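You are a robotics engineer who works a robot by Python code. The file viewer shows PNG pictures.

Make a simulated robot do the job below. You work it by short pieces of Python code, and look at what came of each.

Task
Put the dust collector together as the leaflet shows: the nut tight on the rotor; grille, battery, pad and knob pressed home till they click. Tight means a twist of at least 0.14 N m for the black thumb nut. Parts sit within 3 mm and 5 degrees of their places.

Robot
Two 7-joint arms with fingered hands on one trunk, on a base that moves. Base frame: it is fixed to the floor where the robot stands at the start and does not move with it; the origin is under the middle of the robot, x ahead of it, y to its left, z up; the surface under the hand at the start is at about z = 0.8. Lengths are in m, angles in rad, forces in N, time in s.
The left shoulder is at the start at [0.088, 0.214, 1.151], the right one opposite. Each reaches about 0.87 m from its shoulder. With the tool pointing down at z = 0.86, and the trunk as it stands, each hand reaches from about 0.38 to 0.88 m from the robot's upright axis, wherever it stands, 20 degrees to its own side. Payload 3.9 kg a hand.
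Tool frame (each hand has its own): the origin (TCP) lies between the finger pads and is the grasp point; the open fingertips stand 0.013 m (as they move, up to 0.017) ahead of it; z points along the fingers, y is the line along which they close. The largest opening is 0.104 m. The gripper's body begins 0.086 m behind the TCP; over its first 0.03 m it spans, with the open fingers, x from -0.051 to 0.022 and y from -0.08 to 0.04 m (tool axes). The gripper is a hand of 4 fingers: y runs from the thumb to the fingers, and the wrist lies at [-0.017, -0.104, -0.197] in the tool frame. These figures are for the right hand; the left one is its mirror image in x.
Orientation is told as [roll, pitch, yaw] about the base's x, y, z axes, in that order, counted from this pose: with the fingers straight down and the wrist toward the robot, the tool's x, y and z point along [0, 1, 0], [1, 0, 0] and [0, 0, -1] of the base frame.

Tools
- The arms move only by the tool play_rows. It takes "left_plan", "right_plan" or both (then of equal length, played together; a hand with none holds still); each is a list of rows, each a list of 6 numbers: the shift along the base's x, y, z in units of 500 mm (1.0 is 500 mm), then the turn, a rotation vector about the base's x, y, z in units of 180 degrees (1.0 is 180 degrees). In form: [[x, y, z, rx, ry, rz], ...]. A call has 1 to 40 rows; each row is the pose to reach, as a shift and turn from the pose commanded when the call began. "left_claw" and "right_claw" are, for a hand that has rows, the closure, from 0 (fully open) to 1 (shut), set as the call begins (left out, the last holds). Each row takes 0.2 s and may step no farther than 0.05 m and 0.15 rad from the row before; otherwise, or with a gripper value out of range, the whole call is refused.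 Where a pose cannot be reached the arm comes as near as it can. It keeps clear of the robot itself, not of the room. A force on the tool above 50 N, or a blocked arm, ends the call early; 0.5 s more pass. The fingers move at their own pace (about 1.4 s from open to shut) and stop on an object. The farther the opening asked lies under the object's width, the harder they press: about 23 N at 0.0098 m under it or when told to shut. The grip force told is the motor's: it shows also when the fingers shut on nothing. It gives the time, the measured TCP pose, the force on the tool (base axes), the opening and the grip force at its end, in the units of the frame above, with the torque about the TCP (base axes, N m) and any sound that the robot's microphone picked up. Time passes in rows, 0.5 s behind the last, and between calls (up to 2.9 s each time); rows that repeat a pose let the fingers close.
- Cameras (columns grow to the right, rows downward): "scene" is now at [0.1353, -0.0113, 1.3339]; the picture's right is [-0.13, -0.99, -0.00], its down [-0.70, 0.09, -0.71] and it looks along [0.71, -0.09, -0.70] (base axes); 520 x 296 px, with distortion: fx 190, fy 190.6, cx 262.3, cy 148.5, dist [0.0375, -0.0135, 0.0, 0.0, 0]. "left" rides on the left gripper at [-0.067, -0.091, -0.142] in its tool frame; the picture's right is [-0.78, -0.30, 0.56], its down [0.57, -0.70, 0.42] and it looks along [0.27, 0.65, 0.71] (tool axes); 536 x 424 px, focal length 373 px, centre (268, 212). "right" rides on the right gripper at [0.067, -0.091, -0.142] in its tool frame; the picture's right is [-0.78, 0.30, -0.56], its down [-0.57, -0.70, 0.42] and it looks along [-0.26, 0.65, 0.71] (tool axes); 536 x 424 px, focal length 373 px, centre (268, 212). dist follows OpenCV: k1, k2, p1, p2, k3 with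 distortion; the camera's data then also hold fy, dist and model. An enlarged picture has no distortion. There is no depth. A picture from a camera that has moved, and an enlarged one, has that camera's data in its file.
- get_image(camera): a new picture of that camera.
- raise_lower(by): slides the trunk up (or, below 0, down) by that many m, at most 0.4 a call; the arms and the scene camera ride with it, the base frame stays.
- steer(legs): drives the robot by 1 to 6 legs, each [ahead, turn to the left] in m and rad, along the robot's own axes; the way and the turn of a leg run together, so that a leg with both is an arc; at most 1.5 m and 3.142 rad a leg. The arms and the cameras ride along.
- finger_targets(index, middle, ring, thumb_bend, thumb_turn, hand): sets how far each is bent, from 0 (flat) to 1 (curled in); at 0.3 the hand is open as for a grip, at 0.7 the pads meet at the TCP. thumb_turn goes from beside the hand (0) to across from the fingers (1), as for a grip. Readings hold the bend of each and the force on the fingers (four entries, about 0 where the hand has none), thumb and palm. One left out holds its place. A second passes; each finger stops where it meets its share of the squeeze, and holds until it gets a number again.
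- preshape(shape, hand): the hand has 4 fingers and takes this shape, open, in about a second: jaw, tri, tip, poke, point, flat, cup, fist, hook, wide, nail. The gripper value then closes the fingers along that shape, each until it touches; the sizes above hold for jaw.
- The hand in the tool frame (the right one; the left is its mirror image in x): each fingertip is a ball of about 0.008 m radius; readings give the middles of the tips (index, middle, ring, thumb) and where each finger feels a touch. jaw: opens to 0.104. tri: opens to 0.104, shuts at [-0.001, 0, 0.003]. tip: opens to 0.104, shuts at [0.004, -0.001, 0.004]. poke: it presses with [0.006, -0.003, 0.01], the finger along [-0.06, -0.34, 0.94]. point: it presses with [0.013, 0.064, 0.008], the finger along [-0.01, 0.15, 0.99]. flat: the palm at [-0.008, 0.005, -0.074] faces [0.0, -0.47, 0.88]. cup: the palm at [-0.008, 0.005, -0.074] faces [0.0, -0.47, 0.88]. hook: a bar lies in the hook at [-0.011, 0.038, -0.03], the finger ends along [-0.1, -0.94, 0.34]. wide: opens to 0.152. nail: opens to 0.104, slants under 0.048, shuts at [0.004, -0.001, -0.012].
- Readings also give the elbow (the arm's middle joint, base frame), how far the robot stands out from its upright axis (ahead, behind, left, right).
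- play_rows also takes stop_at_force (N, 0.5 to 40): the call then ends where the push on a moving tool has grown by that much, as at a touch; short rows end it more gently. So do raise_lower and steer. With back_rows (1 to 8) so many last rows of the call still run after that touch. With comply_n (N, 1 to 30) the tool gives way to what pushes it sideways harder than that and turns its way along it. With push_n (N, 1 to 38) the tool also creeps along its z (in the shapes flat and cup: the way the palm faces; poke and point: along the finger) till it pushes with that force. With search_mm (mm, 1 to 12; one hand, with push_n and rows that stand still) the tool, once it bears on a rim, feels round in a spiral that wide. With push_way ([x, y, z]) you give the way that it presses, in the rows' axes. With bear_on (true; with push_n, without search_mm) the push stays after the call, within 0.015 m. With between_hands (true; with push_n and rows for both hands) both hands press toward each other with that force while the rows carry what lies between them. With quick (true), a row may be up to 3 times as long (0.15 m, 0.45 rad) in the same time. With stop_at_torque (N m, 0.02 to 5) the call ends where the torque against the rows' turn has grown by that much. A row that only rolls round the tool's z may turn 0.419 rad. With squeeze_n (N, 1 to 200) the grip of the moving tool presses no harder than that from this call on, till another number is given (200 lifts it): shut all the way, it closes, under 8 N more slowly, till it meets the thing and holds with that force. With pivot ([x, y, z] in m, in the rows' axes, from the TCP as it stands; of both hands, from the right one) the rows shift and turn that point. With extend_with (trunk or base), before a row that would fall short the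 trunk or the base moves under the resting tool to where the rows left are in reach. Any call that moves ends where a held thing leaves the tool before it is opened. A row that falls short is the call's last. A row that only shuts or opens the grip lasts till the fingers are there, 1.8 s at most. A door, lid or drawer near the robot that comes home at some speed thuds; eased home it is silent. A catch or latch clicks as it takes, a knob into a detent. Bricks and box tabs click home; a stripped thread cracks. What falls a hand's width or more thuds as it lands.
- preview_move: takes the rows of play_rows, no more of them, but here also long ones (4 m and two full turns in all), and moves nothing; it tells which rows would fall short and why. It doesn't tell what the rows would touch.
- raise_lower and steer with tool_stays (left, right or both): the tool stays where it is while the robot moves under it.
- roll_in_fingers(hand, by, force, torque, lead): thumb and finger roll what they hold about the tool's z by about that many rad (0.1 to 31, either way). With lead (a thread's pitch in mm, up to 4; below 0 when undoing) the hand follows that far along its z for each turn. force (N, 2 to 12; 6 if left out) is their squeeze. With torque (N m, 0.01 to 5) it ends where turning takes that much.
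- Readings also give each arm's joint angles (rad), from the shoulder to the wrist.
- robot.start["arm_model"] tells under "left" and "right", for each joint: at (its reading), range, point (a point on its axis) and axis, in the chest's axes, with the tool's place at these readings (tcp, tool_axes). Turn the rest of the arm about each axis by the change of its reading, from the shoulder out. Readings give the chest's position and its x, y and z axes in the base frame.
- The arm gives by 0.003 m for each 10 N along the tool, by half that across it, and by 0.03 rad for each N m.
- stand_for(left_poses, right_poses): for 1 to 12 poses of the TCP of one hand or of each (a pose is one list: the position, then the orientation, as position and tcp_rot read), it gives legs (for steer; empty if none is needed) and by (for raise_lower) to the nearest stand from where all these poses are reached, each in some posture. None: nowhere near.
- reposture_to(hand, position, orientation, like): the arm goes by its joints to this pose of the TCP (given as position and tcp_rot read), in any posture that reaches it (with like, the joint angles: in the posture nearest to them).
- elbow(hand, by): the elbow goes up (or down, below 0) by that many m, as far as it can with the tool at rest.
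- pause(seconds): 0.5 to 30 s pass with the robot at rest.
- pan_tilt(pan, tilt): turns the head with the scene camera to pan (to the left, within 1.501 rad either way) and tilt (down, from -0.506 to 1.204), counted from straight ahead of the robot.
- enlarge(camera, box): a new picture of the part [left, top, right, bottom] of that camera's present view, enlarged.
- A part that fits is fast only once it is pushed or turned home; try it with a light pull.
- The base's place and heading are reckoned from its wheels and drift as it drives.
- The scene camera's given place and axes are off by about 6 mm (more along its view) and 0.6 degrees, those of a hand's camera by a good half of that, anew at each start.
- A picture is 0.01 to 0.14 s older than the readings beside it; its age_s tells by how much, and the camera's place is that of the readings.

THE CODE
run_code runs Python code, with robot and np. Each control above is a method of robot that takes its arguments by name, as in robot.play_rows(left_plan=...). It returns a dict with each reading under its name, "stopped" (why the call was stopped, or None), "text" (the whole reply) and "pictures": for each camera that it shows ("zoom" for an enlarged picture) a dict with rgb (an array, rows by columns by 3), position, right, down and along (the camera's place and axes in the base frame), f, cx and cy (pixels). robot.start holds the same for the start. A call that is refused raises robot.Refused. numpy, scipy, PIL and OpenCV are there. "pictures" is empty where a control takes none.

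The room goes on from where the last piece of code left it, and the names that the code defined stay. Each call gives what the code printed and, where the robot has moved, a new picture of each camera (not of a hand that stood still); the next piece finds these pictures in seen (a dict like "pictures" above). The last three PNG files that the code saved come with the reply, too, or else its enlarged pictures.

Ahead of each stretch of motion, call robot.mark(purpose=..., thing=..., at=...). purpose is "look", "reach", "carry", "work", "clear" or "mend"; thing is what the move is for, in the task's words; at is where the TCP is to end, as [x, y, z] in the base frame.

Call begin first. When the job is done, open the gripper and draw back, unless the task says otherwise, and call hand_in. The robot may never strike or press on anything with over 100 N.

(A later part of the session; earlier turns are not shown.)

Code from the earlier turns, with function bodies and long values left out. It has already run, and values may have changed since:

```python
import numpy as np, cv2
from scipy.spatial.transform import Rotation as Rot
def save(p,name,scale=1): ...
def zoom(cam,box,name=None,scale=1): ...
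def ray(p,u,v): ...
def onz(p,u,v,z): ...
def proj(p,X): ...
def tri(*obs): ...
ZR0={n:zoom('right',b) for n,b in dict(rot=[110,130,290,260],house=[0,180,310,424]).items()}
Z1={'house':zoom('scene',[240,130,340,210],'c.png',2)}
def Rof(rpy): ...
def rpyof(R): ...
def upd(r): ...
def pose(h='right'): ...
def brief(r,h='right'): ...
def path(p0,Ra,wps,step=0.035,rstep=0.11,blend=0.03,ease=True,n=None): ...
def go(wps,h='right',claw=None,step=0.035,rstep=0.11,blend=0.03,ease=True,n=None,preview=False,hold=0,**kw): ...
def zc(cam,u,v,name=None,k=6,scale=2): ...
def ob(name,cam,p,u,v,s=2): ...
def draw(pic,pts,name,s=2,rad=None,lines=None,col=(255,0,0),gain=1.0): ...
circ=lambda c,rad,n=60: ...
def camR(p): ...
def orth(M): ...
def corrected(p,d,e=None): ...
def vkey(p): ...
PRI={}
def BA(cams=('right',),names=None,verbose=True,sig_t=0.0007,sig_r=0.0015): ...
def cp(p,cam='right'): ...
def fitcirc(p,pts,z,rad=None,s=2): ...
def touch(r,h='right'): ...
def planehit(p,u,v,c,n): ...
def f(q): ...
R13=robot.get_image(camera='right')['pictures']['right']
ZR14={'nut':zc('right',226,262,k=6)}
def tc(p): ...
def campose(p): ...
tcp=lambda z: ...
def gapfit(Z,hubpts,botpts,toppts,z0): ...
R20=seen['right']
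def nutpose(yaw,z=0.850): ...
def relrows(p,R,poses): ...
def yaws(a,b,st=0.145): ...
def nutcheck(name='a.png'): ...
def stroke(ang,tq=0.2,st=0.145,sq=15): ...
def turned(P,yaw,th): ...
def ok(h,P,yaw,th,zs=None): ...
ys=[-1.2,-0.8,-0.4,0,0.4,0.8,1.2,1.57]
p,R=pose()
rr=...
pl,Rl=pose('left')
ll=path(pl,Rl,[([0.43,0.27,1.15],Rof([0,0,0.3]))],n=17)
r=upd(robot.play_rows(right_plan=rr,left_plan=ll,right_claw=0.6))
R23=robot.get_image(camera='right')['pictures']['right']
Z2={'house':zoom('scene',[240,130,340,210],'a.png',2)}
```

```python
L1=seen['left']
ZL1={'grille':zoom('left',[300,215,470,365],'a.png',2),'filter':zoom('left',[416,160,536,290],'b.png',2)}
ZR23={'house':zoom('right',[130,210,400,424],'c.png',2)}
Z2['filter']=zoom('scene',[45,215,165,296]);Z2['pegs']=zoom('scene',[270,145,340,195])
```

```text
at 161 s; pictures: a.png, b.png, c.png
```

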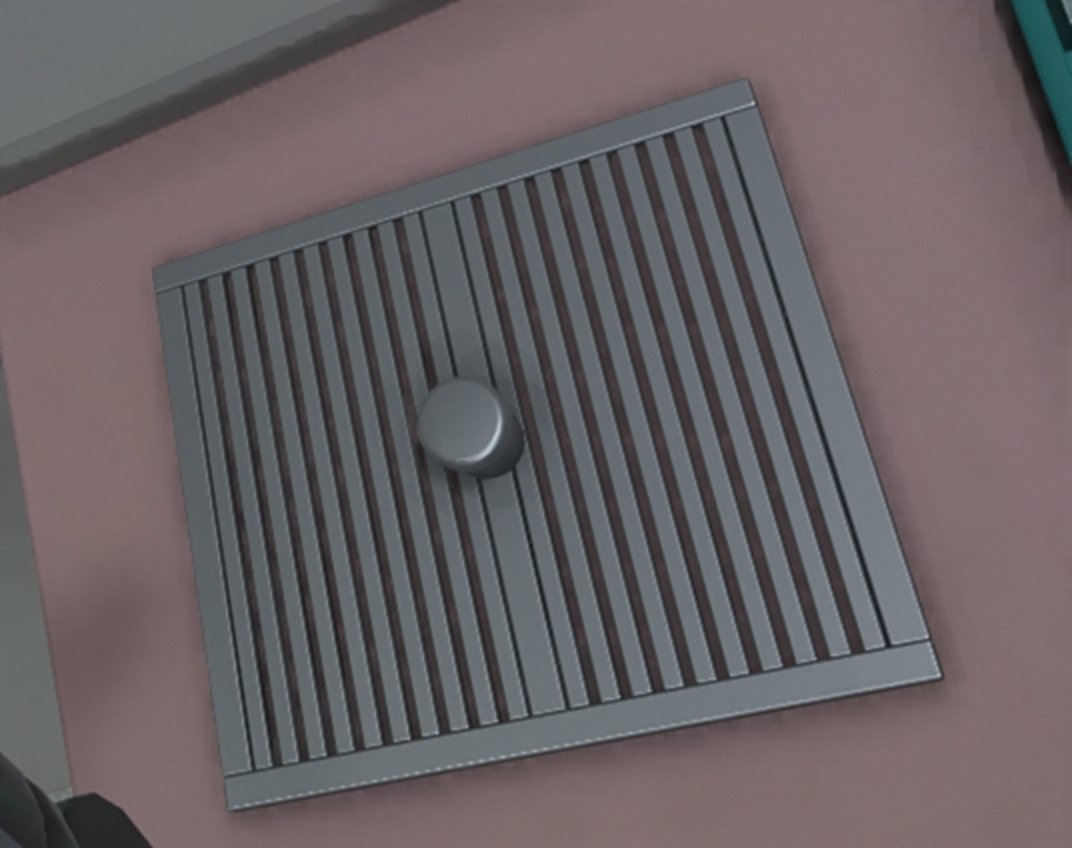

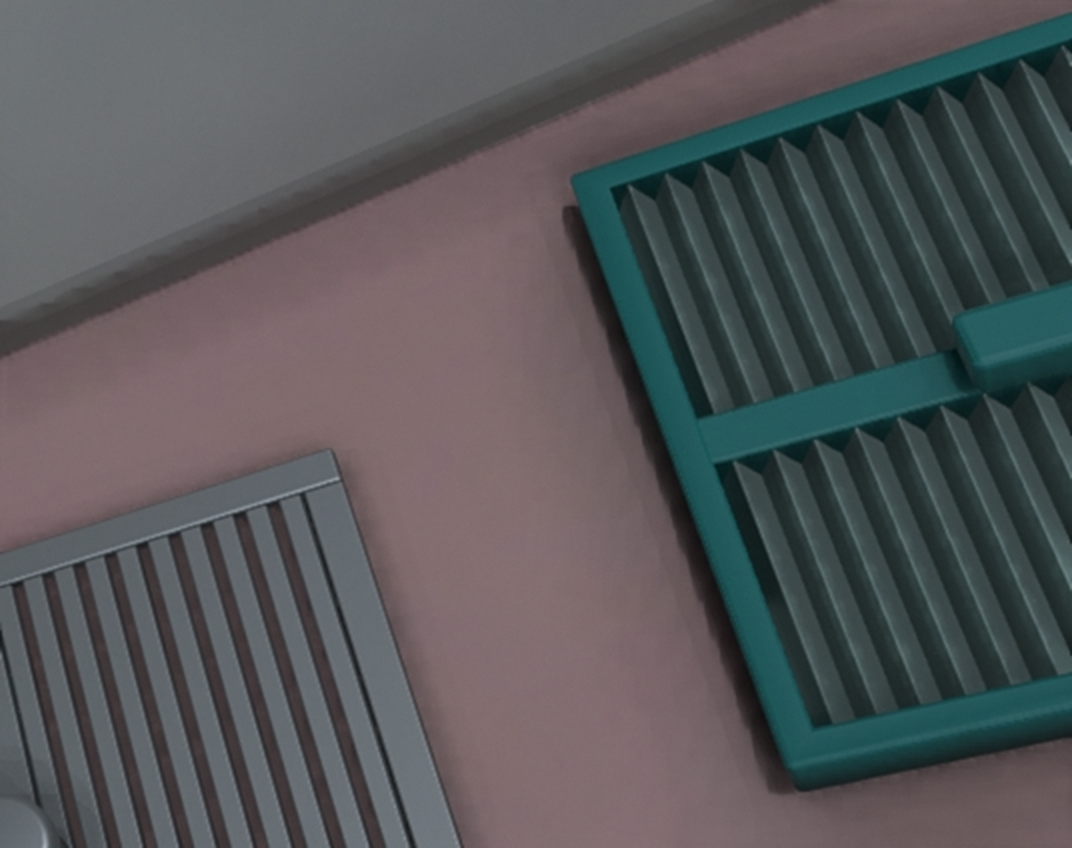

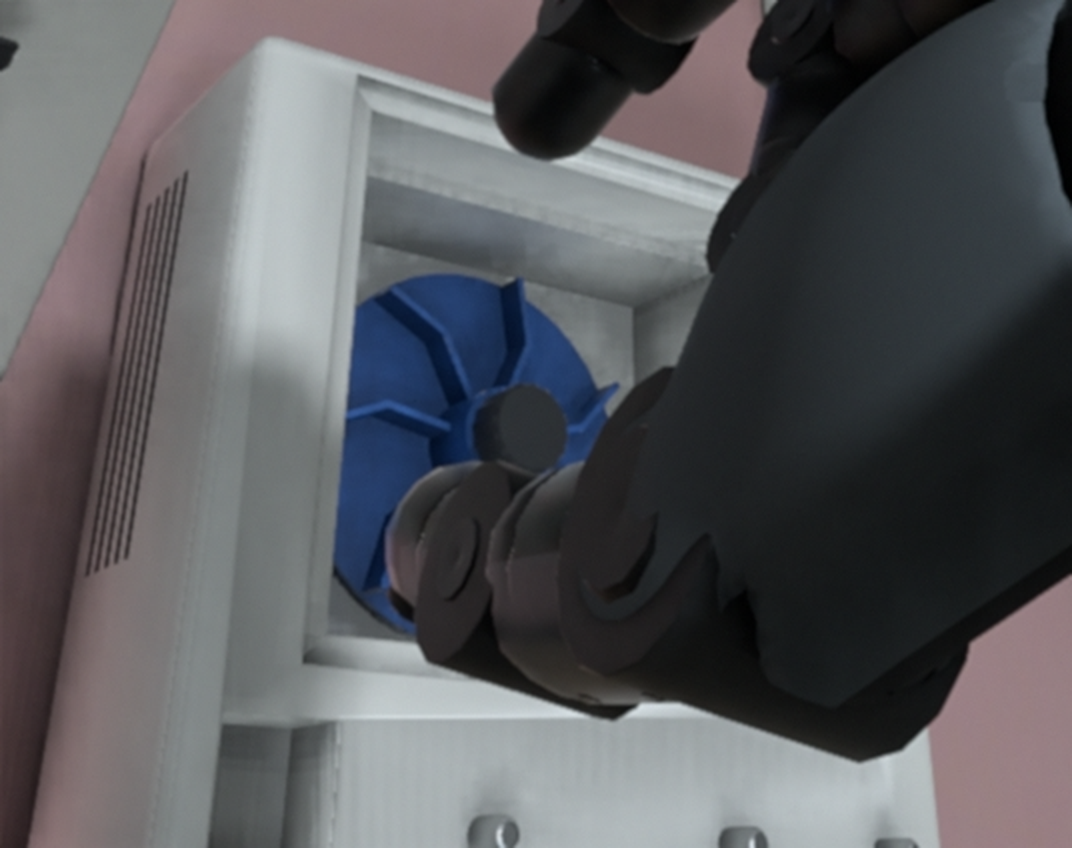

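```python
ob('P1','right',R20,36,477);ob('P2','right',R20,121,496);ob('P1','right',ZR23['house'],359,75);ob('P2','right',ZR23['house'],372,112)
ob('P1','right',R13,313,352);ob('P5','right',ZR23['house'],303,663)
ob('Q1','right',R20,618,157);ob('Q1','right',ZR0['house'],484,176,1);ob('Q1','scene',Z1['house'],477,82)
ob('Q2','right',R20,618,191);ob('Q2','right',ZR0['house'],473,182,1);ob('Q2','scene',Z1['house'],477,91)
ob('P1','scene',Z1['house'],271,208);ob('P2','scene',Z1['house'],293,215);ob('P5','scene',Z1['house'],503,350)
ob('P1','scene',Z2['house'],271,211);ob('P2','scene',Z2['house'],293,218)
ob('Q3','right',R20,555,276);ob('Q3','scene',Z1['house'],470,141);ob('Q3','right',ZR0['house'],442,192,1)
ob('Q4','right',R20,478,355);ob('Q4','scene',Z1['house'],467,201);ob('Q4','right',ZR0['house'],409,208,1);ob('Q4','right',ZR23['house'],633,306)
ob('Q5','scene',Z1['house'],697,183);ob('Q5','right',R20,905,640) if False else None
ob('peg1','scene',Z2['house'],624,316);ob('peg1','right',ZR23['house'],501,832);ob('peg1','right',ZR0['house'],220,375,1)
ob('nuttop','scene',Z2['house'],482,252);ob('nuttop','right',ZR23['house'],531,425);PRI['nuttop']=[lambda X:(X-np.array([0.4663,-0.4968,0.8505]))/0.001]
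ob('boardTR','scene',Z1['house'],150,131);ob('boardBR','scene',Z1['house'],324,493);ob('boardTR','right',R23,196,159.5,1);ob('boardBR','right',R23,119,326,1)
ob('nut0','scene',Z1['house'],265,117);ob('nut0','right',ZR0['nut'],560,418);ob('nut0','right',ZR14['nut'],592,385)
D,X,E=BA(cams=('right','scene'))
Zs=cp(Z2['house'],'scene')
for n,(u,v,z) in dict(Q5=(696,187,0.888),Q6=(676,188,0.884),peg2=(706,242,X['peg1'][2]),peg3=(758,193,X['peg1'][2]),peg1b=(624,333,0.888),peg2b=(705,258,0.888),peg3b=(757,209,0.888),pk1=(502,385,0.888),pk2=(535,355,0.888),pk3=(616,402,0.888),pk4=(582,436,0.888)).items(): print(n,np.round(onz(Zs,u/2,v/2,z),4))
G=[onz(ZL1['grille'],u/2,v/2,0.803) for u,v in [(152,268),(748,78),(942,677),(228,809)]];print(np.round(G,4),[np.linalg.norm(G[i]-G[i-1]) for i in range(4)]);print(np.mean(G,0))
F=[onz(ZL1['filter'],u/2,v/2,0.822) for u,v in [(571,178),(787,765)]];print(F,np.linalg.norm(F[0]-F[1]))
save(Z2['filter'],'a.png',2);save(Z2['pegs'],'b.png',2)
```

```text
right [-1.   1.1  3.8 -2.  -8.4  0.2] +- [0.9 0.8 1.2 2.  2.2 3.2]
scene [-1.2  3.4  0.1  1.5 -7.4 -4.5] +- [2.7 3.  3.5 4.1 3.9 4.9]
hub [ 0.6282 -0.4282  0.8228] [1.1 0.6 0.9] [0.1, 0.5, 0.4]
A [ 0.6001 -0.382   0.8123] [1.1 0.6 2. ] [0.4, 0.3, 0.2]
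B [ 0.6471 -0.3774  0.812 ] [2.1 0.8 2.9] [0.4, 0.1, 0.2]
C [ 0.6793 -0.4109  0.8123] [3.4 0.7 3.8] [0.2, 0.2, 0.0]
D [ 0.6744 -0.4575  0.8114] [4.6 0.8 5.1] [0.4, 0.3]
E [ 0.633  -0.4817  0.813 ] [4.5 1.  5.6] [0.1, 0.1]
shaft [ 0.4665 -0.4976  0.8425] [0.8 0.7 2.1] [0.2, 0.3, 0.1, 0.1]
P1 [ 0.532  -0.4104  0.8877] [0.4 0.5 1.2] [0.7, 0.2, 2.4, 0.7, 1.0, 0.3, 0.7, 0.6, 0.8, 1.2, 1.1, 0.9, 0.8]
P2 [ 0.5255 -0.418   0.8838] [0.5 0.5 1.3] [1.1, 0.5, 2.0, 1.8, 0.6, 0.8, 0.1, 0.6]
knob [ 0.6165 -0.3241  0.8147] [1.5 1.5 2.3] [0.7, 0.6, 1.1, 0.3, 1.8]
batc [ 0.6189 -0.2196  0.7998] [2.3 4.2 4. ] [0.2, 0.3]
P3 [ 0.5221 -0.4259  0.8541] [0.6 0.5 1.7] [0.0, 0.0]
P4 [ 0.5208 -0.4282  0.8124] [0.8 0.7 3. ] [1.6, 2.1, 4.2]
P5 [ 0.3886 -0.4221  0.888 ] [0.6 0.7 1.7] [0.1, 0.6, 0.7, 0.3]
boardTR [ 0.5426 -0.348   0.9615] [1.1 0.7 1.6] [0.9, 0.4, 0.7, 0.5]
boardBR [ 0.4351 -0.3561  0.8023] [0.8 0.8 2.2] [1.8, 0.2, 0.1, 1.3]
hub2 [ 0.6072 -0.4062  0.8234] [1.1 0.8 1. ] [1.0, 1.0]
hub5 [ 0.6054 -0.4126  0.8231] [1.1 0.8 0.9] [0.1]
shaftb [ 0.4663 -0.4975  0.8127] [0.9 0.7 2.8] [0.1, 0.2, 0.1]
Q1 [ 0.5428 -0.5719  0.8878] [1.  1.3 1.7] [1.4, 0.8, 2.6]
Q2 [ 0.5356 -0.5666  0.8847] [1.  1.3 1.7] [0.5, 0.6, 0.6]
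Q3 [ 0.5313 -0.5592  0.8555] [1.  1.3 1.9] [0.6, 0.7, 1.0]
Q4 [ 0.5319 -0.5587  0.8093] [1.  1.3 2.2] [0.3, 1.1, 0.4, 0.6]
peg1 [ 0.3609 -0.4702  0.8973] [0.7 1.1 2.1] [0.8, 1.0, 0.9]
nuttop [ 0.4665 -0.4969  0.8507] [0.7 0.8 0.9] [0.5, 0.3]
nut0 [ 0.672  -0.5239  0.8124] [2.8 1.3 3.7] [0.4, 0.6, 0.2]
view err mm [0.8 0.9 0.7 1.  1.3 0.6] cost 44.83485466386507
Q5 [ 0.3996 -0.5824  0.888 ]
Q6 [ 0.4086 -0.5787  0.884 ]
peg2 [ 0.3659 -0.5406  0.8973]
peg3 [ 0.3701 -0.5906  0.8973]
peg1b [ 0.3595 -0.4711  0.888 ]
peg2b [ 0.3645 -0.5405  0.888 ]
peg3b [ 0.3685 -0.5904  0.888 ]
pk1 [ 0.3757 -0.4065  0.888 ]
pk2 [ 0.3778 -0.4308  0.888 ]
pk3 [ 0.3361 -0.4352  0.888 ]
pk4 [ 0.3339 -0.4095  0.888 ]
[[0.6081 0.3995 0.803 ]
 [0.6082 0.237  0.803 ]
 [0.4658 0.237  0.803 ]
 [0.4659 0.3992 0.803 ]] [np.float64(0.1421382764579289), np.float64(0.1625342043150258), np.float64(0.14238928493095118), np.float64(0.16220146508762445)]
[0.53698989 0.31818387 0.803     ]
[array([0.63949701, 0.17611615, 0.822     ]), array([0.5149322 , 0.18007711, 0.822     ])] 0.12462776554459985
at 161 s; pictures: a.png, b.png
```

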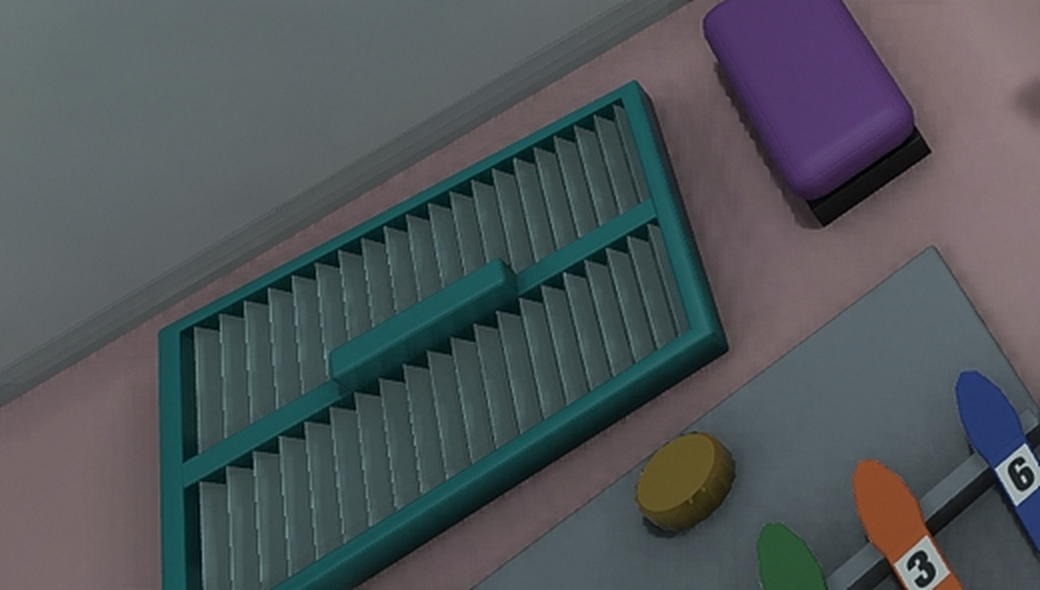

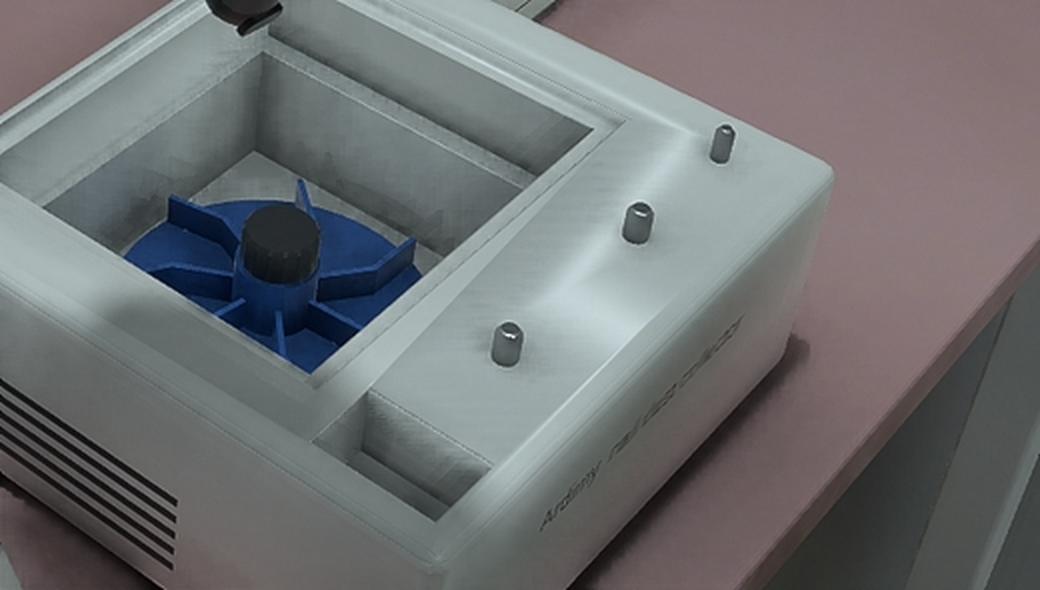

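```python
Zs=cp(Z2['filter'],'scene')
for z in [0.812,0.816]:
    F=[onz(Zs,u/2,v/2,z) for u,v in [(159,331),(636,81),(719,318)]];print(np.round(F,4),np.linalg.norm(F[0]-F[1]),np.linalg.norm(F[2]-F[1]))
print('filter bottom',onz(Zs,727/2,347/2,0.8))
print('pad base',[np.round(onz(Zs,u/2,v/2,0.8),4) for u,v in [(823,225),(931,151)]])
def pv(wps,th,h='right'):
    p0,Ra=pose(h);rows=[]
    for P,yaw in wps:
        t=turned(P,yaw,th);rows.append(np.r_[(np.array(t[:3])-p0)/0.5,Rot.from_matrix(Rof(t[3:])@Ra.T).as_rotvec()/np.pi].tolist())
    return robot.preview_move(**{h+'_plan':rows})['text'].split('\n')[0]
FI=[0.577,0.106];GR=[0.537,0.318];HO=[0.466,-0.497]
for th in [0.55,0.62,0.68,0.75]:
    print(th,'filter',pv([(FI+[1.0],0.1),(FI+[0.83],0.03),(FI+[1.0],0.03),([0.56,-0.2,1.04],0.05),(HO+[1.0],0.07),(HO+[0.88],0.07),(HO+[1.0],0.07)],th))
    for gy in [0.3,0.6]:
        print(th,'grille',gy,pv([(FI+[1.0],gy),(GR+[0.95],gy),(GR+[0.82],gy),(FI+[1.0],gy),([0.56,-0.2,1.04],gy),(HO+[1.0],gy+0.07),(HO+[0.90],gy+0.07)],th))
```

```text
[[0.6457 0.1822 0.812 ]
 [0.6403 0.0333 0.812 ]
 [0.5161 0.0341 0.812 ]] 0.148975271496282 0.12420344436590129
[[0.6418 0.1804 0.816 ]
 [0.6364 0.0326 0.816 ]
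 [0.5131 0.0334 0.816 ]] 0.14785675507422955 0.12327091649866928
filter bottom [0.5122775  0.03684562 0.8       ]
pad base [array([ 0.5354, -0.0029,  0.8   ]), array([ 0.5375, -0.0445,  0.8   ])]
0.55 filter right hand would fall short: row 2, 3 (row 2: joint 1, 2 at its end (1 is at the shoulder); short by 0.054 m and 0.017 rad; another posture of the arm reaches the last pose; with extend_with the robot looks for a place from which the rows are in reach)
0.55 grille 0.3 right hand would fall short: row 2, 3, 4 (row 2: joint 1, 2 at its end (1 is at the shoulder); short by 0.151 m and 0.0 rad; another posture of the arm reaches the last pose; with extend_with the robot looks for a place from which the rows are in reach)
0.55 grille 0.6 right hand would fall short: row 2, 3, 4 (row 2: joint 1, 2 at its end (1 is at the shoulder); short by 0.127 m and 0.0 rad; another posture of the arm reaches the last pose; with extend_with the robot looks for a place from which the rows are in reach)
0.62 filter right hand would fall short: row 2, 4 (row 2: joint 1, 2 at its end (1 is at the shoulder); short by 0.012 m and 0.0 rad; another posture of the arm reaches the last pose; with extend_with the robot looks for a place from which the rows are in reach)
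0.62 grille 0.3 right hand would fall short: row 2, 3, 4 (row 2: joint 1, 2 at its end (1 is at the shoulder); short by 0.119 m and 0.0 rad; another posture of the arm reaches the last pose; with extend_with the robot looks for a place from which the rows are in reach)
0.62 grille 0.6 right hand would fall short: row 2, 3, 4 (row 2: joint 1, 2 at its end (1 is at the shoulder); short by 0.095 m and 0.0 rad; another posture of the arm reaches the last pose; with extend_with the robot looks for a place from which the rows are in reach)
0.68 filter right hand would fall short: row 4, 5, 6 (row 4: joint 1, 4 at its end (1 is at the shoulder); short by 0.155 m and 0.0 rad; another posture of the arm reaches the last pose; with extend_with the robot looks for a place from which the rows are in reach)
0.68 grille 0.3 right hand would fall short: row 2, 3, 4, 5 (row 2: joint 1, 2 at its end (1 is at the shoulder); short by 0.093 m and 0.0 rad; another posture of the arm reaches the last pose; with extend_with the robot looks for a place from which the rows are in reach)
0.68 grille 0.6 right hand would fall short: row 2, 3, 4 (row 2: joint 1, 2 at its end (1 is at the shoulder); short by 0.068 m and 0.0 rad; another posture of the arm reaches the last pose; with extend_with the robot looks for a place from which the rows are in reach)
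0.75 filter right hand would fall short: row 4, 5, 6, 7 (row 4: joint 1, 4 at its end (1 is at the shoulder); short by 0.196 m and 0.017 rad; another posture of the arm reaches the last pose; with extend_with the robot looks for a place from which the rows are in reach)
0.75 grille 0.3 right hand would fall short: row 2, 3, 4, 5, 6 (row 2: joint 1, 2 at its end (1 is at the shoulder); short by 0.062 m and 0.0 rad; another posture of the arm reaches the last pose; with extend_with the robot looks for a place from which the rows are in reach)
0.75 grille 0.6 right hand would fall short: row 2, 3, 4 (row 2: joint 1, 2 at its end (1 is at the shoulder); short by 0.037 m and 0.0 rad; another posture of the arm reaches the last pose; with extend_with the robot looks for a place from which the rows are in reach)
at 161 s; pictures: scene
```

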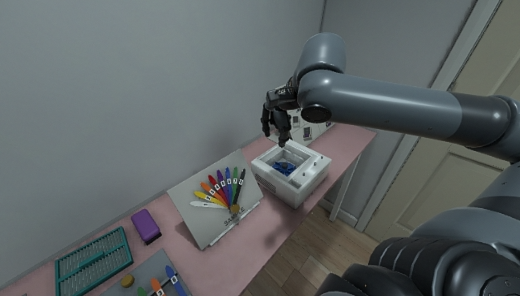

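```python
AM=robot.start['arm_model']['right']
Aat=np.array(AM['at']);Apt=np.array(AM['point']);Aax=np.array(AM['axis']);Aax/=np.linalg.norm(Aax,axis=1)[:,None];Arg=np.array(AM['range'])
Atcp=np.array(AM['tcp']);ATR=np.array(AM['tool_axes']).T
def rod(a,t):
    K=np.array([[0,-a[2],a[1]],[a[2],0,-a[0]],[-a[1],a[0],0]]);return np.eye(3)+np.sin(t)*K+(1-np.cos(t))*K@K
def fk(q):
    R=np.eye(3);t=np.zeros(3);P=[];A=[]
    for i in range(7):
        P.append(R@Apt[i]+t);A.append(R@Aax[i])
        Q=rod(Aax[i],q[i]-Aat[i]);t=t+R@(Apt[i]-Q@Apt[i]);R=R@Q
    return R@Atcp+t,R@ATR,np.array(P),np.array(A)
def ik(p,R,q0,it=60,lim=True):
    q=np.array(q0,float)
    for k in range(it):
        x,Q,P,A=fk(q);e=np.r_[p-x,0.3*Rot.from_matrix(R@Q.T).as_rotvec()]
        if np.linalg.norm(e)<2e-4: return q,True
        J=np.vstack([np.cross(A,x-P).T,0.3*A.T])
        dq=J.T@np.linalg.solve(J@J.T+1e-4*np.eye(6),e);q=q+dq*min(1,0.4/np.abs(dq).max())
        if lim: q=np.clip(q,Arg[:,0]+0.02,Arg[:,1]-0.02)
    return q,False
def tochest(P,yaw,th,hz=1.123):
    t=turned(P,yaw,th);return np.array(t[:3])-[0,0,hz],Rof(t[3:])
def family(P,yaw,th,hz=1.123,seeds=None):
    p,R=tochest(P,yaw,th,hz);out=[]
    rng=np.random.default_rng(0)
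    for k in range(25):
        q0=np.array([rng.uniform(-1,1.5),rng.uniform(0,1.4),rng.uniform(-1.2,1),1.7,rng.uniform(0.5,2),-1.3,rng.uniform(-1,1)])
        q,okk=ik(p,R,q0)
        if okk and q[1]<1.6 and q[5]<0:
            el=Rot.from_rotvec([0,0,th]).apply(fk(q)[2][3])+[0,0,hz];out.append(np.r_[q,el])
    out=sorted(out,key=lambda o:o[-1]);return out
print(fk(r['right_joint angles'])[0]+r['chest position'],r['right_position'])
np.set_printoptions(suppress=True,linewidth=200)
for th in [0.3,0.68]:
  for nm,P,yaw in [('filter',FI+[0.83],0.03),('filter hi',FI+[1.02],0.03),('mid',[0.58,-0.2,1.03],0.05),('house hi',HO+[0.98],0.07),('house',HO+[0.88],0.07),('grille',GR+[0.82],0.6)]:
    o=family(P,yaw,th);print(th,nm,len(o))
    for a in (o[:1]+o[len(o)//2:len(o)//2+1]+o[-1:]): print('    ',np.round(a[:7],2),np.round(a[7:],2))
```

```text
[ 0.40263858 -0.36640542  1.06912205] [0.4029, -0.3682, 1.068]
0.3 filter 25
     [ 0.36 -0.13 -0.41  1.72 -0.42 -1.6   0.69] [ 0.23 -0.1   0.86]
     [ 0.47  0.21 -0.63  1.79 -0.09 -1.68  1.  ] [ 0.3  -0.17  0.88]
     [ 1.29  0.89 -1.56  1.97  0.69 -1.35  1.84] [ 0.43 -0.25  1.11]
0.3 filter hi 11
     [ 0.8  -0.29 -0.16  1.75 -0.51 -1.97  0.46] [ 0.29 -0.02  0.94]
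     [ 1.17  0.78 -0.88  2.01  0.81 -1.85  1.46] [ 0.43 -0.24  1.09]
     [ 1.6   1.03 -1.36  2.06  1.12 -1.52  1.67] [ 0.42 -0.26  1.21]
0.3 mid 14
     [ 0.34  0.78  0.2   2.29  0.68 -1.99  0.61] [ 0.31 -0.35  0.95]
     [ 0.26  0.99  0.19  2.31  0.85 -1.85  0.74] [ 0.29 -0.4   0.98]
     [ 0.01  1.47  0.26  2.32  1.15 -1.47  0.96] [ 0.25 -0.46  1.1 ]
0.3 house hi 22
     [-0.03  0.63  1.11  2.11  0.88 -1.99 -0.24] [ 0.19 -0.38  0.91]
     [-0.46  0.8   1.1   2.13  1.19 -1.65 -0.05] [ 0.1  -0.43  0.96]
     [-1.05  1.02  1.19  2.13  1.51 -1.17  0.05] [ 0.02 -0.47  1.09]
0.3 house 22
     [ 0.1   0.33  1.13  2.08  0.57 -1.91 -0.55] [ 0.21 -0.29  0.86]
     [-0.5   0.62  0.93  2.12  1.04 -1.46 -0.17] [ 0.07 -0.4   0.93]
     [-1.13  1.02  0.92  2.11  1.38 -0.87  0.04] [ 0.02 -0.47  1.1 ]
0.3 grille 25
     [ 0.68 -0.29 -0.54  1.24 -0.15 -1.33  0.53] [ 0.27 -0.03  0.92]
     [ 0.8  -0.06 -0.8   1.31  0.13 -1.34  0.76] [ 0.32 -0.06  0.93]
     [ 1.42  0.35 -1.58  1.45  0.8  -1.03  1.39] [ 0.42 -0.1   1.09]
0.68 filter 25
     [ 0.11  0.06 -0.14  2.07 -0.39 -1.69  0.69] [ 0.25 -0.1   0.84]
     [ 0.12  0.49 -0.32  2.13 -0.06 -1.75  1.06] [ 0.33 -0.19  0.87]
     [ 1.05  1.48 -1.5   2.3   0.63 -1.33  1.98] [ 0.47 -0.24  1.14]
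0.68 filter hi 20
     [ 0.73 -0.28  0.24  2.05 -0.81 -1.99  0.15] [0.29 0.07 0.93]
     [ 0.63  1.16 -0.36  2.32  0.83 -1.99  1.48] [ 0.46 -0.23  1.05]
     [ 0.81  1.46 -0.59  2.35  1.05 -1.76  1.63] [ 0.46 -0.26  1.14]
0.68 mid 22
     [-0.23  0.8   0.91  2.45  0.85 -1.99  0.56] [ 0.3  -0.33  0.94]
     [-0.35  0.86  0.95  2.46  0.94 -1.9   0.63] [ 0.29 -0.35  0.96]
     [-1.04  1.1   1.25  2.46  1.22 -1.41  0.84] [ 0.22 -0.43  1.1 ]
0.68 house hi 22
     [-0.4   0.56  1.68  2.04  1.02 -1.99 -0.36] [ 0.21 -0.34  0.92]
     [-0.66  0.52  1.61  2.05  1.22 -1.78 -0.26] [ 0.15 -0.36  0.95]
     [-1.13  0.52  1.47  2.06  1.52 -1.36 -0.19] [ 0.06 -0.39  1.05]
0.68 house 21
     [-0.14  0.39  1.68  2.    0.71 -1.95 -0.67] [ 0.24 -0.26  0.87]
     [-0.73  0.34  1.4   2.05  1.16 -1.51 -0.37] [ 0.1  -0.33  0.93]
     [-1.13  0.43  1.22  2.05  1.41 -1.14 -0.26] [ 0.05 -0.38  1.03]
0.68 grille 25
     [ 0.41 -0.05 -0.32  1.67 -0.22 -1.49  0.5 ] [ 0.28 -0.01  0.87]
     [ 0.4  -0.38 -0.07  1.62 -0.49 -1.39  0.24] [0.22 0.04 0.89]
     [ 1.24  0.94 -1.53  1.87  0.67 -1.13  1.58] [ 0.49 -0.09  1.1 ]
at 161 s; pictures: none, as the robot has not moved
```

```python
for nm,P,ths in [('filter',FI+[0.83],[0,0.15,0.3]),('grille',GR+[0.82],[0,0.2,0.4,0.5,0.6])]:
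    for th in ths: print('right',nm,th,[ok('right',P,y,th) for y in ys])
for th in [0,0.2]:
  for nm,P,yaw in [('filter',FI+[0.83],0.03),('grille',GR+[0.82],0.6),('grille',GR+[0.82],1.0)]:
    o=family(P,yaw,th);print(th,nm,len(o))
    for a in (o[:1]+o[len(o)//2:len(o)//2+1]+o[-1:]): print('    ',np.round(a[:7],2),np.round(a[7:],2))
print(pv([([0.52,-0.45,0.9],0.5),([0.6,-0.3,1.02],0.4),(FI+[1.0],0.1),(FI+[0.83],0.03)],0))
print(pv([([0.52,-0.45,0.9],0.5),([0.6,-0.3,1.02],0.4),(FI+[1.0],0.5),(GR+[0.9],0.7),(GR+[0.82],0.7)],0))
```

```text
right filter 0 ['.', '.', '.', '.', 'Y-0.1', '.', '.', '.']
right filter 0.15 ['.', '.', '.', 'Y', 'Y', 'Y', 'Y-0.1', '.']
right filter 0.3 ['.', '.', 'Y', 'Y', 'Y', 'Y', 'Y', '.']
right grille 0 ['.', '.', '.', '.', '.', '.', '.', '.']
right grille 0.2 ['.', '.', '.', '.', '.', '.', '.', '.']
right grille 0.4 ['.', '.', '.', '.', '.', '.', '.', '.']
right grille 0.5 ['.', '.', '.', '.', '.', 'Y-0.1', '.', '.']
right grille 0.6 ['.', '.', '.', '.', 'Y', 'Y', 'Y', '.']
0 filter 25
     [ 0.54 -0.29 -0.59  1.42 -0.35 -1.5   0.74] [ 0.22 -0.11  0.9 ]
     [ 0.7  -0.01 -0.83  1.5  -0.01 -1.56  1.  ] [ 0.27 -0.17  0.91]
     [ 1.43  0.45 -1.59  1.66  0.76 -1.26  1.71] [ 0.38 -0.24  1.1 ]
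0 grille 13
     [ 1.07 -0.38 -0.94  0.87  0.28 -1.13  0.73] [ 0.28 -0.05  0.99]
     [ 1.18 -0.28 -1.13  0.92  0.49 -1.09  0.86] [ 0.3  -0.07  1.01]
     [ 1.54 -0.14 -1.59  1.02  0.97 -0.89  1.16] [ 0.34 -0.08  1.09]
0 grille 19
     [ 1.05 -0.38 -0.78  0.86  0.47 -1.06  0.16] [ 0.28 -0.06  0.99]
     [ 1.17 -0.25 -1.03  0.92  0.72 -0.99  0.31] [ 0.31 -0.08  1.01]
     [ 1.51 -0.09 -1.52  1.01  1.19 -0.73  0.58] [ 0.35 -0.09  1.09]
0.2 filter 25
     [ 0.44 -0.12 -0.51  1.64 -0.34 -1.59  0.75] [ 0.24 -0.12  0.87]
     [ 0.55  0.14 -0.7   1.7  -0.07 -1.64  1.  ] [ 0.29 -0.17  0.89]
     [ 1.34  0.74 -1.57  1.87  0.71 -1.33  1.8 ] [ 0.41 -0.25  1.11]
0.2 grille 25
     [ 0.76 -0.36 -0.59  1.11 -0.11 -1.27  0.54] [ 0.26 -0.03  0.94]
     [ 0.89 -0.15 -0.85  1.18  0.17 -1.28  0.75] [ 0.31 -0.06  0.95]
     [ 1.46  0.2  -1.59  1.32  0.84 -0.98  1.33] [ 0.4  -0.09  1.09]
0.2 grille 25
     [ 0.78 -0.3  -0.53  1.15  0.18 -1.23  0.08] [ 0.28 -0.04  0.94]
     [ 0.89 -0.1  -0.79  1.21  0.43 -1.18  0.29] [ 0.32 -0.08  0.95]
     [ 1.42  0.26 -1.52  1.33  1.   -0.78  0.81] [ 0.4  -0.11  1.09]
right hand would fall short: row 3, 4 (row 3: joint 1, 2 at its end (1 is at the shoulder); short by 0.216 m and 0.157 rad; another posture of the arm reaches the last pose; with extend_with the robot looks for a place from which the rows are in reach)
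right hand would fall short: row 3, 4, 5 (row 3: joint 1, 2 at its end (1 is at the shoulder); short by 0.209 m and 0.052 rad; another posture of the arm reaches the last pose; with extend_with the robot looks for a place from which the rows are in reach)
at 161 s; pictures: scene
```

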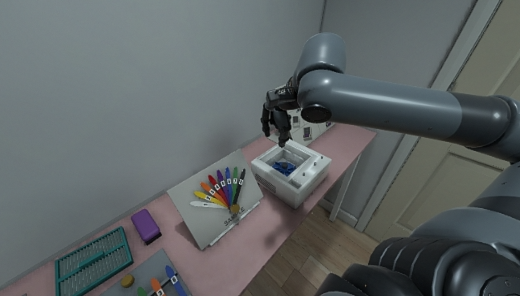

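```python
def world(q,th,hz=1.123):
    x,Q,P,A=fk(q);Z=Rot.from_rotvec([0,0,th]).as_matrix();return Z@x+[0,0,hz],Z@Q,P@Z.T+[0,0,hz]
q0=np.array(r['right_joint angles']);th=0.3
for tgt in [[0.52,0.09,0.97],[0.53,0.0,1.03]]:
    o=family(tgt,0.05,th)
    for a in o[::3]: print(np.round(a,2))
    q1=min(o,key=lambda a:abs(a[1]-0.95))[:7];print('pick',q1)
    for s in np.linspace(0,1,9):
        x,Q,P=world(q0+(q1-q0)*s,th);print(np.round(x,3),np.round(rpyof(Q),2),'elbow',np.round(P[3],2))
```

```text
[ 0.49 -0.35 -0.33  1.96 -0.62 -1.94  0.42  0.23 -0.03  0.9 ]
[ 0.92  0.72 -0.84  2.22  0.61 -1.95  1.47  0.41 -0.25  1.02]
[ 1.    0.81 -0.91  2.23  0.7  -1.89  1.55  0.41 -0.26  1.05]
[ 1.11  0.9  -1.01  2.25  0.8  -1.81  1.63  0.42 -0.27  1.08]
pick [ 1.10529833  0.90035173 -1.00809687  2.25072294  0.79871593 -1.80950957  1.63396539]
[ 0.494 -0.231  1.067] [-0.    0.01  0.03] elbow [ 0.14 -0.48  1.18]
[ 0.507 -0.25   1.049] [ 0.1   0.03 -0.11] elbow [ 0.14 -0.48  1.14]
[ 0.521 -0.245  1.023] [ 0.2   0.08 -0.2 ] elbow [ 0.16 -0.48  1.1 ]
[ 0.537 -0.214  0.996] [ 0.28  0.15 -0.22] elbow [ 0.19 -0.47  1.06]
[ 0.549 -0.16   0.976] [ 0.32  0.2  -0.2 ] elbow [ 0.24 -0.44  1.03]
[ 0.554 -0.092  0.965] [ 0.31  0.23 -0.14] elbow [ 0.29 -0.41  1.01]
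[ 0.548 -0.021  0.962] [ 0.26  0.21 -0.07] elbow [ 0.34 -0.37  1.02]
[0.534 0.043 0.965] [ 0.15  0.14 -0.01] elbow [ 0.39 -0.32  1.04]
[0.52 0.09 0.97] [ 0.   -0.    0.05] elbow [ 0.42 -0.27  1.08]
[ 0.82  0.94 -0.53  2.37  0.82 -1.99  1.34  0.39 -0.32  1.04]
[ 0.82  0.94 -0.53  2.37  0.82 -1.99  1.34  0.39 -0.32  1.04]
[ 0.82  0.94 -0.53  2.37  0.82 -1.99  1.34  0.39 -0.32  1.04]
[ 0.82  0.94 -0.53  2.37  0.82 -1.99  1.34  0.39 -0.32  1.04]
[ 0.95  1.14 -0.66  2.39  0.97 -1.83  1.46  0.39 -0.35  1.09]
[ 1.01  1.21 -0.72  2.4   1.02 -1.77  1.49  0.38 -0.35  1.12]
[ 1.49  1.44 -1.24  2.43  1.18 -1.49  1.62  0.36 -0.37  1.21]
pick [ 0.82127364  0.94079949 -0.52649337  2.36686307  0.81765484 -1.98713     1.33943089]
[ 0.494 -0.231  1.067] [-0.    0.01  0.03] elbow [ 0.14 -0.48  1.18]
[ 0.502 -0.254  1.057] [ 0.05  0.01 -0.09] elbow [ 0.14 -0.48  1.15]
[ 0.51  -0.259  1.041] [ 0.11  0.03 -0.16] elbow [ 0.15 -0.48  1.11]
[ 0.521 -0.245  1.023] [ 0.15  0.07 -0.19] elbow [ 0.18 -0.47  1.07]
[ 0.532 -0.214  1.009] [ 0.19  0.11 -0.19] elbow [ 0.21 -0.46  1.04]
[ 0.542 -0.167  1.001] [ 0.19  0.13 -0.15] elbow [ 0.26 -0.43  1.02]
[ 0.545 -0.112  1.003] [ 0.16  0.12 -0.09] elbow [ 0.3  -0.4   1.01]
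[ 0.541 -0.054  1.013] [ 0.1   0.08 -0.02] elbow [ 0.35 -0.36  1.02]
[0.53 0.   1.03] [ 0.   -0.    0.05] elbow [ 0.39 -0.32  1.04]
at 161 s; pictures: none, as the robot has not moved
```

```python
robot.mark(purpose="reach",thing="filter",at=[0.577,0.106,0.83])
r=upd(robot.raise_lower(by=0.10));
r=upd(robot.steer(legs=[[0,0.3]]));brief(r);print(r['robot x, y, heading'],r['chest axes'])
r=upd(robot.preshape(shape="tri",hand="right"))
th=r['robot x, y, heading'][2];hz=r['chest position'][2];q0=np.array(r['right_joint angles'])
tgt=[0.52,0.08,0.99]
o=family(tgt,0.05,th,hz)
for a in o[::3]: print(np.round(a,2))
q1=min(o,key=lambda a:abs(a[1]-0.85))[:7];print('pick',q1)
for s in np.linspace(0,1,9):
    x,Q,P=world(q0+(q1-q0)*s,th,hz);print(np.round(x,3),np.round(rpyof(Q),2),'elbow',np.round(P[3],2))
```

```text
t 164.8 stopped: None
  position [0.4937, -0.2331, 1.1687]; tcp_rot [0.0, 0.009, 0.021]; ft_force [-0.4, -0.5, -0.1]; moment [-0.02, 0.04, -0.01]; finger_gap 0.0415; gripper_force 0.0; finger forces [0.0, 0.0, 0.0, 0.0, 0.0, 0.0]; joint angles [-1.15, 1.522, 1.471, 2.506, 1.452, -1.306, 0.984]; elbow [0.1361, -0.4815, 1.2869]
  | chest position: [-0.0001, -0.0009, 1.2206]
[-0.0024, -0.0004, 0.298] [[0.9561, 0.293, -0.0001], [-0.293, 0.9561, 0.0004], [0.0002, -0.0004, 1.0]]
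[ 0.32 -0.08 -0.5   2.02 -0.4  -1.85  0.66  0.23 -0.12  0.96]
[ 0.26 -0.28 -0.42  1.98 -0.58 -1.77  0.5   0.19 -0.07  0.96]
[ 0.4   0.15 -0.59  2.07 -0.18 -1.9   0.87  0.27 -0.17  0.96]
[ 0.23 -0.38 -0.38  1.96 -0.67 -1.71  0.42  0.17 -0.05  0.97]
[ 0.52  0.41 -0.72  2.13  0.09 -1.91  1.13  0.32 -0.22  1.  ]
[ 0.6   0.54 -0.79  2.16  0.22 -1.89  1.26  0.35 -0.24  1.02]
[ 0.75  0.73 -0.92  2.2   0.42 -1.82  1.46  0.38 -0.27  1.08]
[ 0.88  0.85 -1.05  2.23  0.54 -1.74  1.59  0.4  -0.29  1.12]
[ 1.35  1.05 -1.49  2.27  0.78 -1.48  1.87  0.42 -0.29  1.24]
pick [ 0.88338411  0.85051856 -1.05062619  2.22549896  0.54415215 -1.73851395  1.59337413]
[ 0.494 -0.232  1.167] [-0.    0.01  0.02] elbow [ 0.13 -0.48  1.29]
[ 0.508 -0.262  1.142] [ 0.08  0.03 -0.13] elbow [ 0.13 -0.48  1.24]
[ 0.523 -0.267  1.106] [ 0.16  0.08 -0.24] elbow [ 0.15 -0.48  1.2 ]
[ 0.538 -0.245  1.067] [ 0.23  0.14 -0.28] elbow [ 0.17 -0.47  1.15]
[ 0.551 -0.195  1.033] [ 0.26  0.2  -0.28] elbow [ 0.21 -0.45  1.12]
[ 0.557 -0.126  1.008] [ 0.25  0.23 -0.22] elbow [ 0.26 -0.42  1.09]
[ 0.553 -0.05   0.995] [ 0.21  0.21 -0.15] elbow [ 0.31 -0.38  1.08]
[0.539 0.023 0.99 ] [ 0.12  0.14 -0.05] elbow [ 0.36 -0.33  1.09]
[0.52 0.08 0.99] [ 0.   -0.    0.05] elbow [ 0.4  -0.29  1.12]
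at 166 s; pictures: scene, right, left
```

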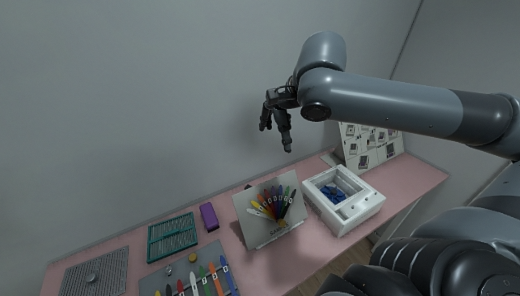

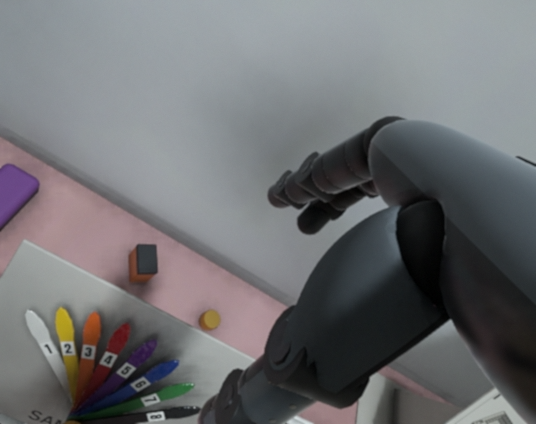

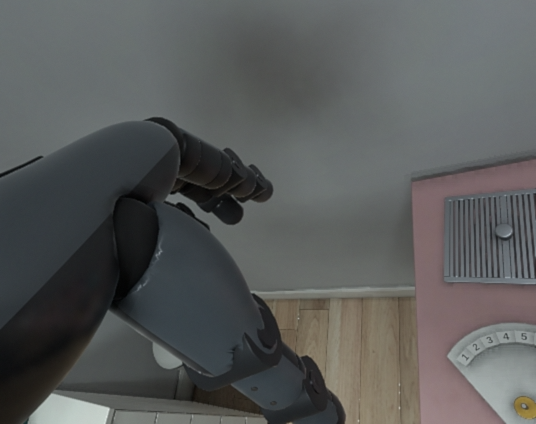

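```python
R24=seen['right'];S3=seen['scene']
ZR24={'bat':zc('right',144,263,'a.png'),'knob':zc('right',209,320),'pad':zc('right',40,195,k=4)}
Z3={'house':zoom('scene',[295,158,395,240],'b.png',2),'filter':zoom('scene',[138,195,228,270])}
zoom('scene',[330,118,410,178],'c.png',2.5);
```

```text
at 169 s; pictures: a.png, b.png, c.png
```

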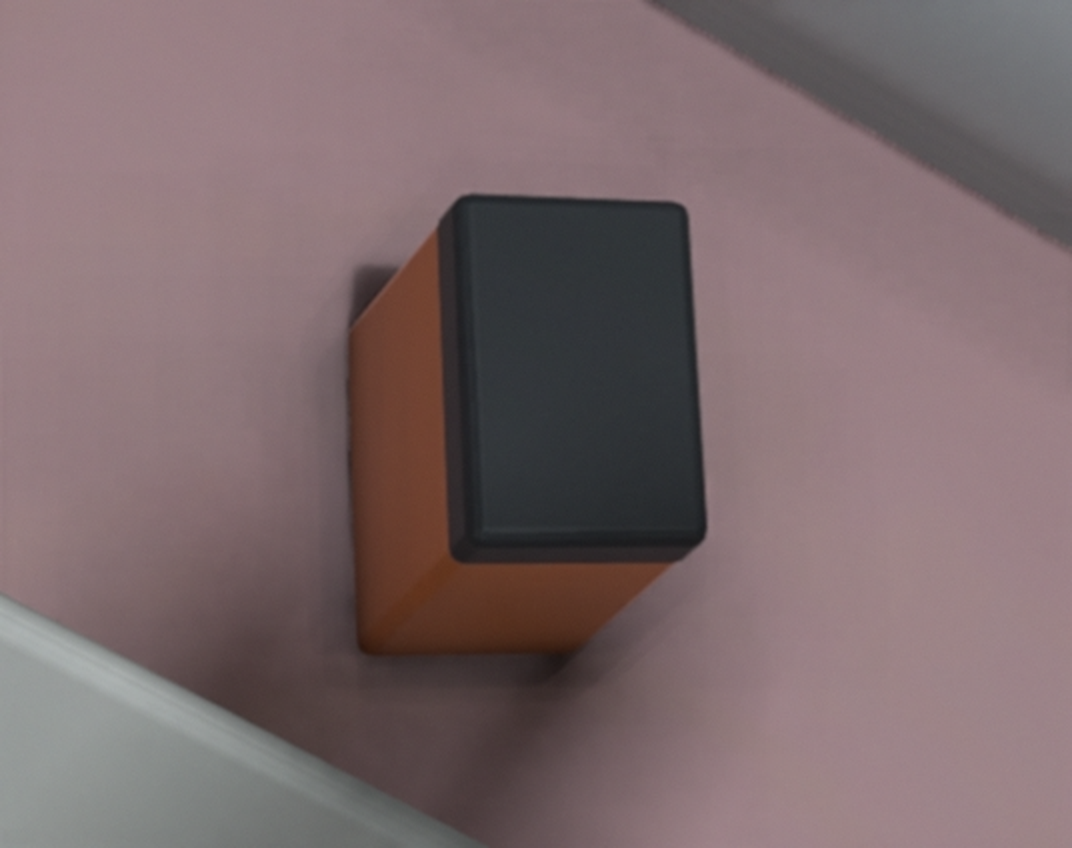

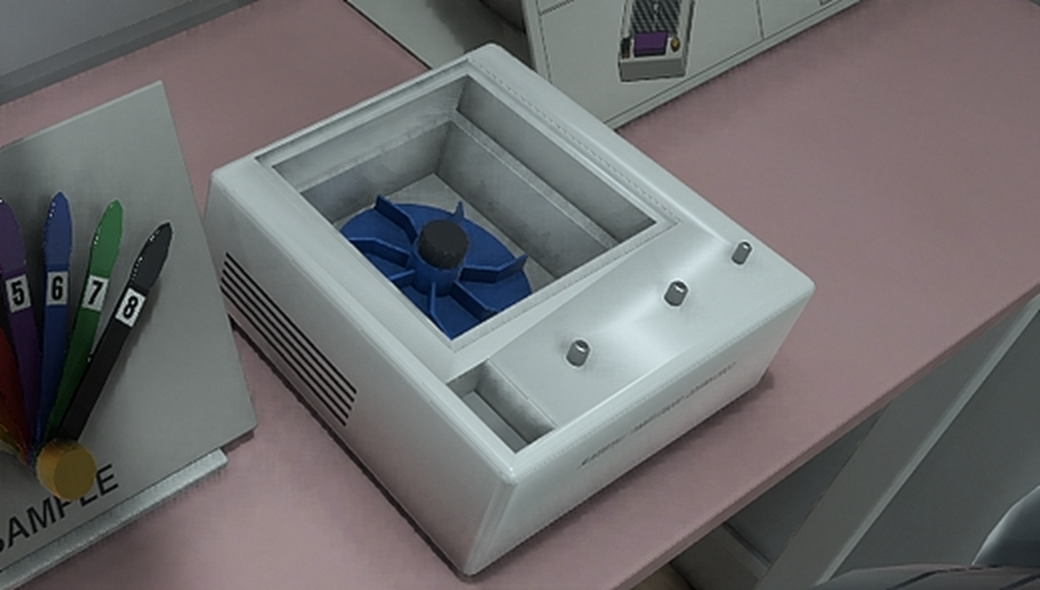

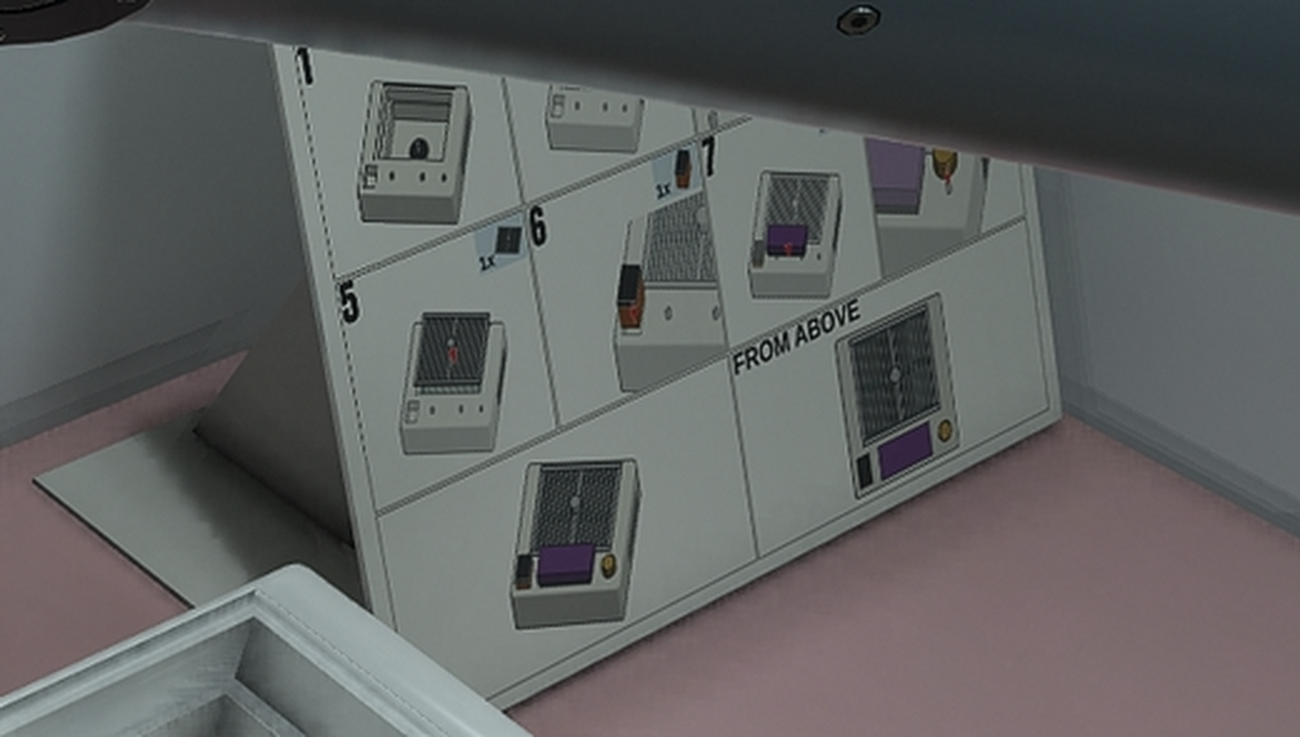

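```python
print('knob',onz(cp(R24),210.5,317.5,0.8147))
Zs=cp(Z3['house'],'scene')
for n,(u,v) in dict(P1=(254,157),P2=(272,166),Q2=(467,75),nuttop=(444,236),peg1=(580,346)).items(): print(n,np.round((onz(Zs,u/2,v/2,X[n][2])-X[n])*1000,1))
tgt=[0.50,0.08,1.01]
o=family(tgt,0.05,th,hz);q1=min(o,key=lambda a:abs(a[1]-0.9))[:7];print('pick',q1)
print(min(world(q0+(q1-q0)*s,th,hz)[0][2] for s in np.linspace(0,1,20)),max(world(q0+(q1-q0)*s,th,hz)[0][0] for s in np.linspace(0,1,20)))
r=upd(robot.reposture_to(hand="right",position=tgt,orientation=[0,0,0.05],like=q1.tolist()));brief(r)
```

```text
knob [ 0.61562637 -0.32442594  0.8147    ]
P1 [-1.2 -2.1  0. ]
P2 [-1.6 -2.1  0. ]
Q2 [-2.2 -0.6  0. ]
nuttop [-2.4 -0.3  0. ]
peg1 [-1.9 -0.8  0. ]
pick [ 0.94094687  0.87699591 -1.06291166  2.30106846  0.61029152 -1.79104497  1.65392482]
1.0098743819569154 0.5435874093800311
t 175.3 stopped: None
  position [0.5002, 0.0805, 1.0104]; tcp_rot [-0.001, 0.002, 0.053]; ft_force [-0.3, 0.7, -0.3]; moment [-0.02, 0.03, -0.01]; finger_gap 0.0953; gripper_force 0.0; finger forces [0.0, 0.0, 0.0, 0.0, 0.0, 0.0]; joint angles [0.911, 0.85, -1.038, 2.292, 0.585, -1.808, 1.625]; elbow [0.4024, -0.2821, 1.1266]
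  | chest position: [-0.0002, -0.0004, 1.2208]
at 175 s; pictures: scene, right
```

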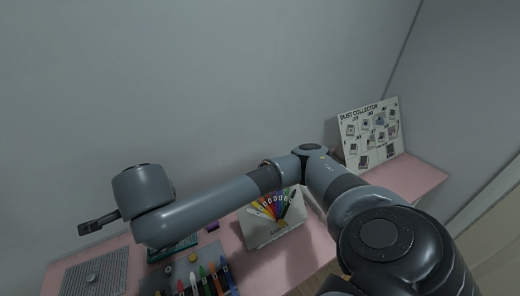

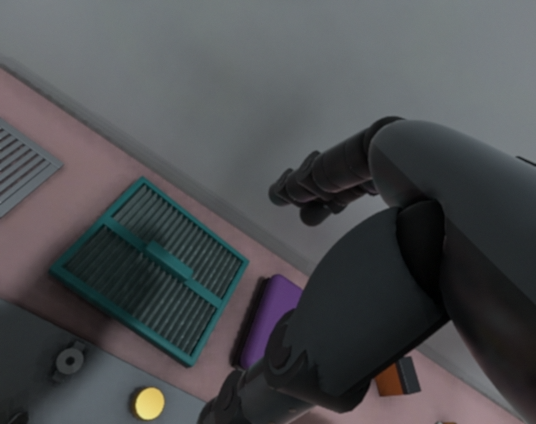

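```python
R25=seen['right']
ZR25={'filter':zoom('right',[30,165,290,371]),'handle':zc('right',170,261,k=6),'pad':zc('right',275,320,k=3.5)}
draw(ZR25['filter'],[],'a.png',gain=1.6);draw(ZR25['handle'],[],'b.png',gain=1.8)
zoom('scene',[334,94,410,140],'c.png',2.5);
```

```text
at 179 s; pictures: a.png, b.png, c.png
```

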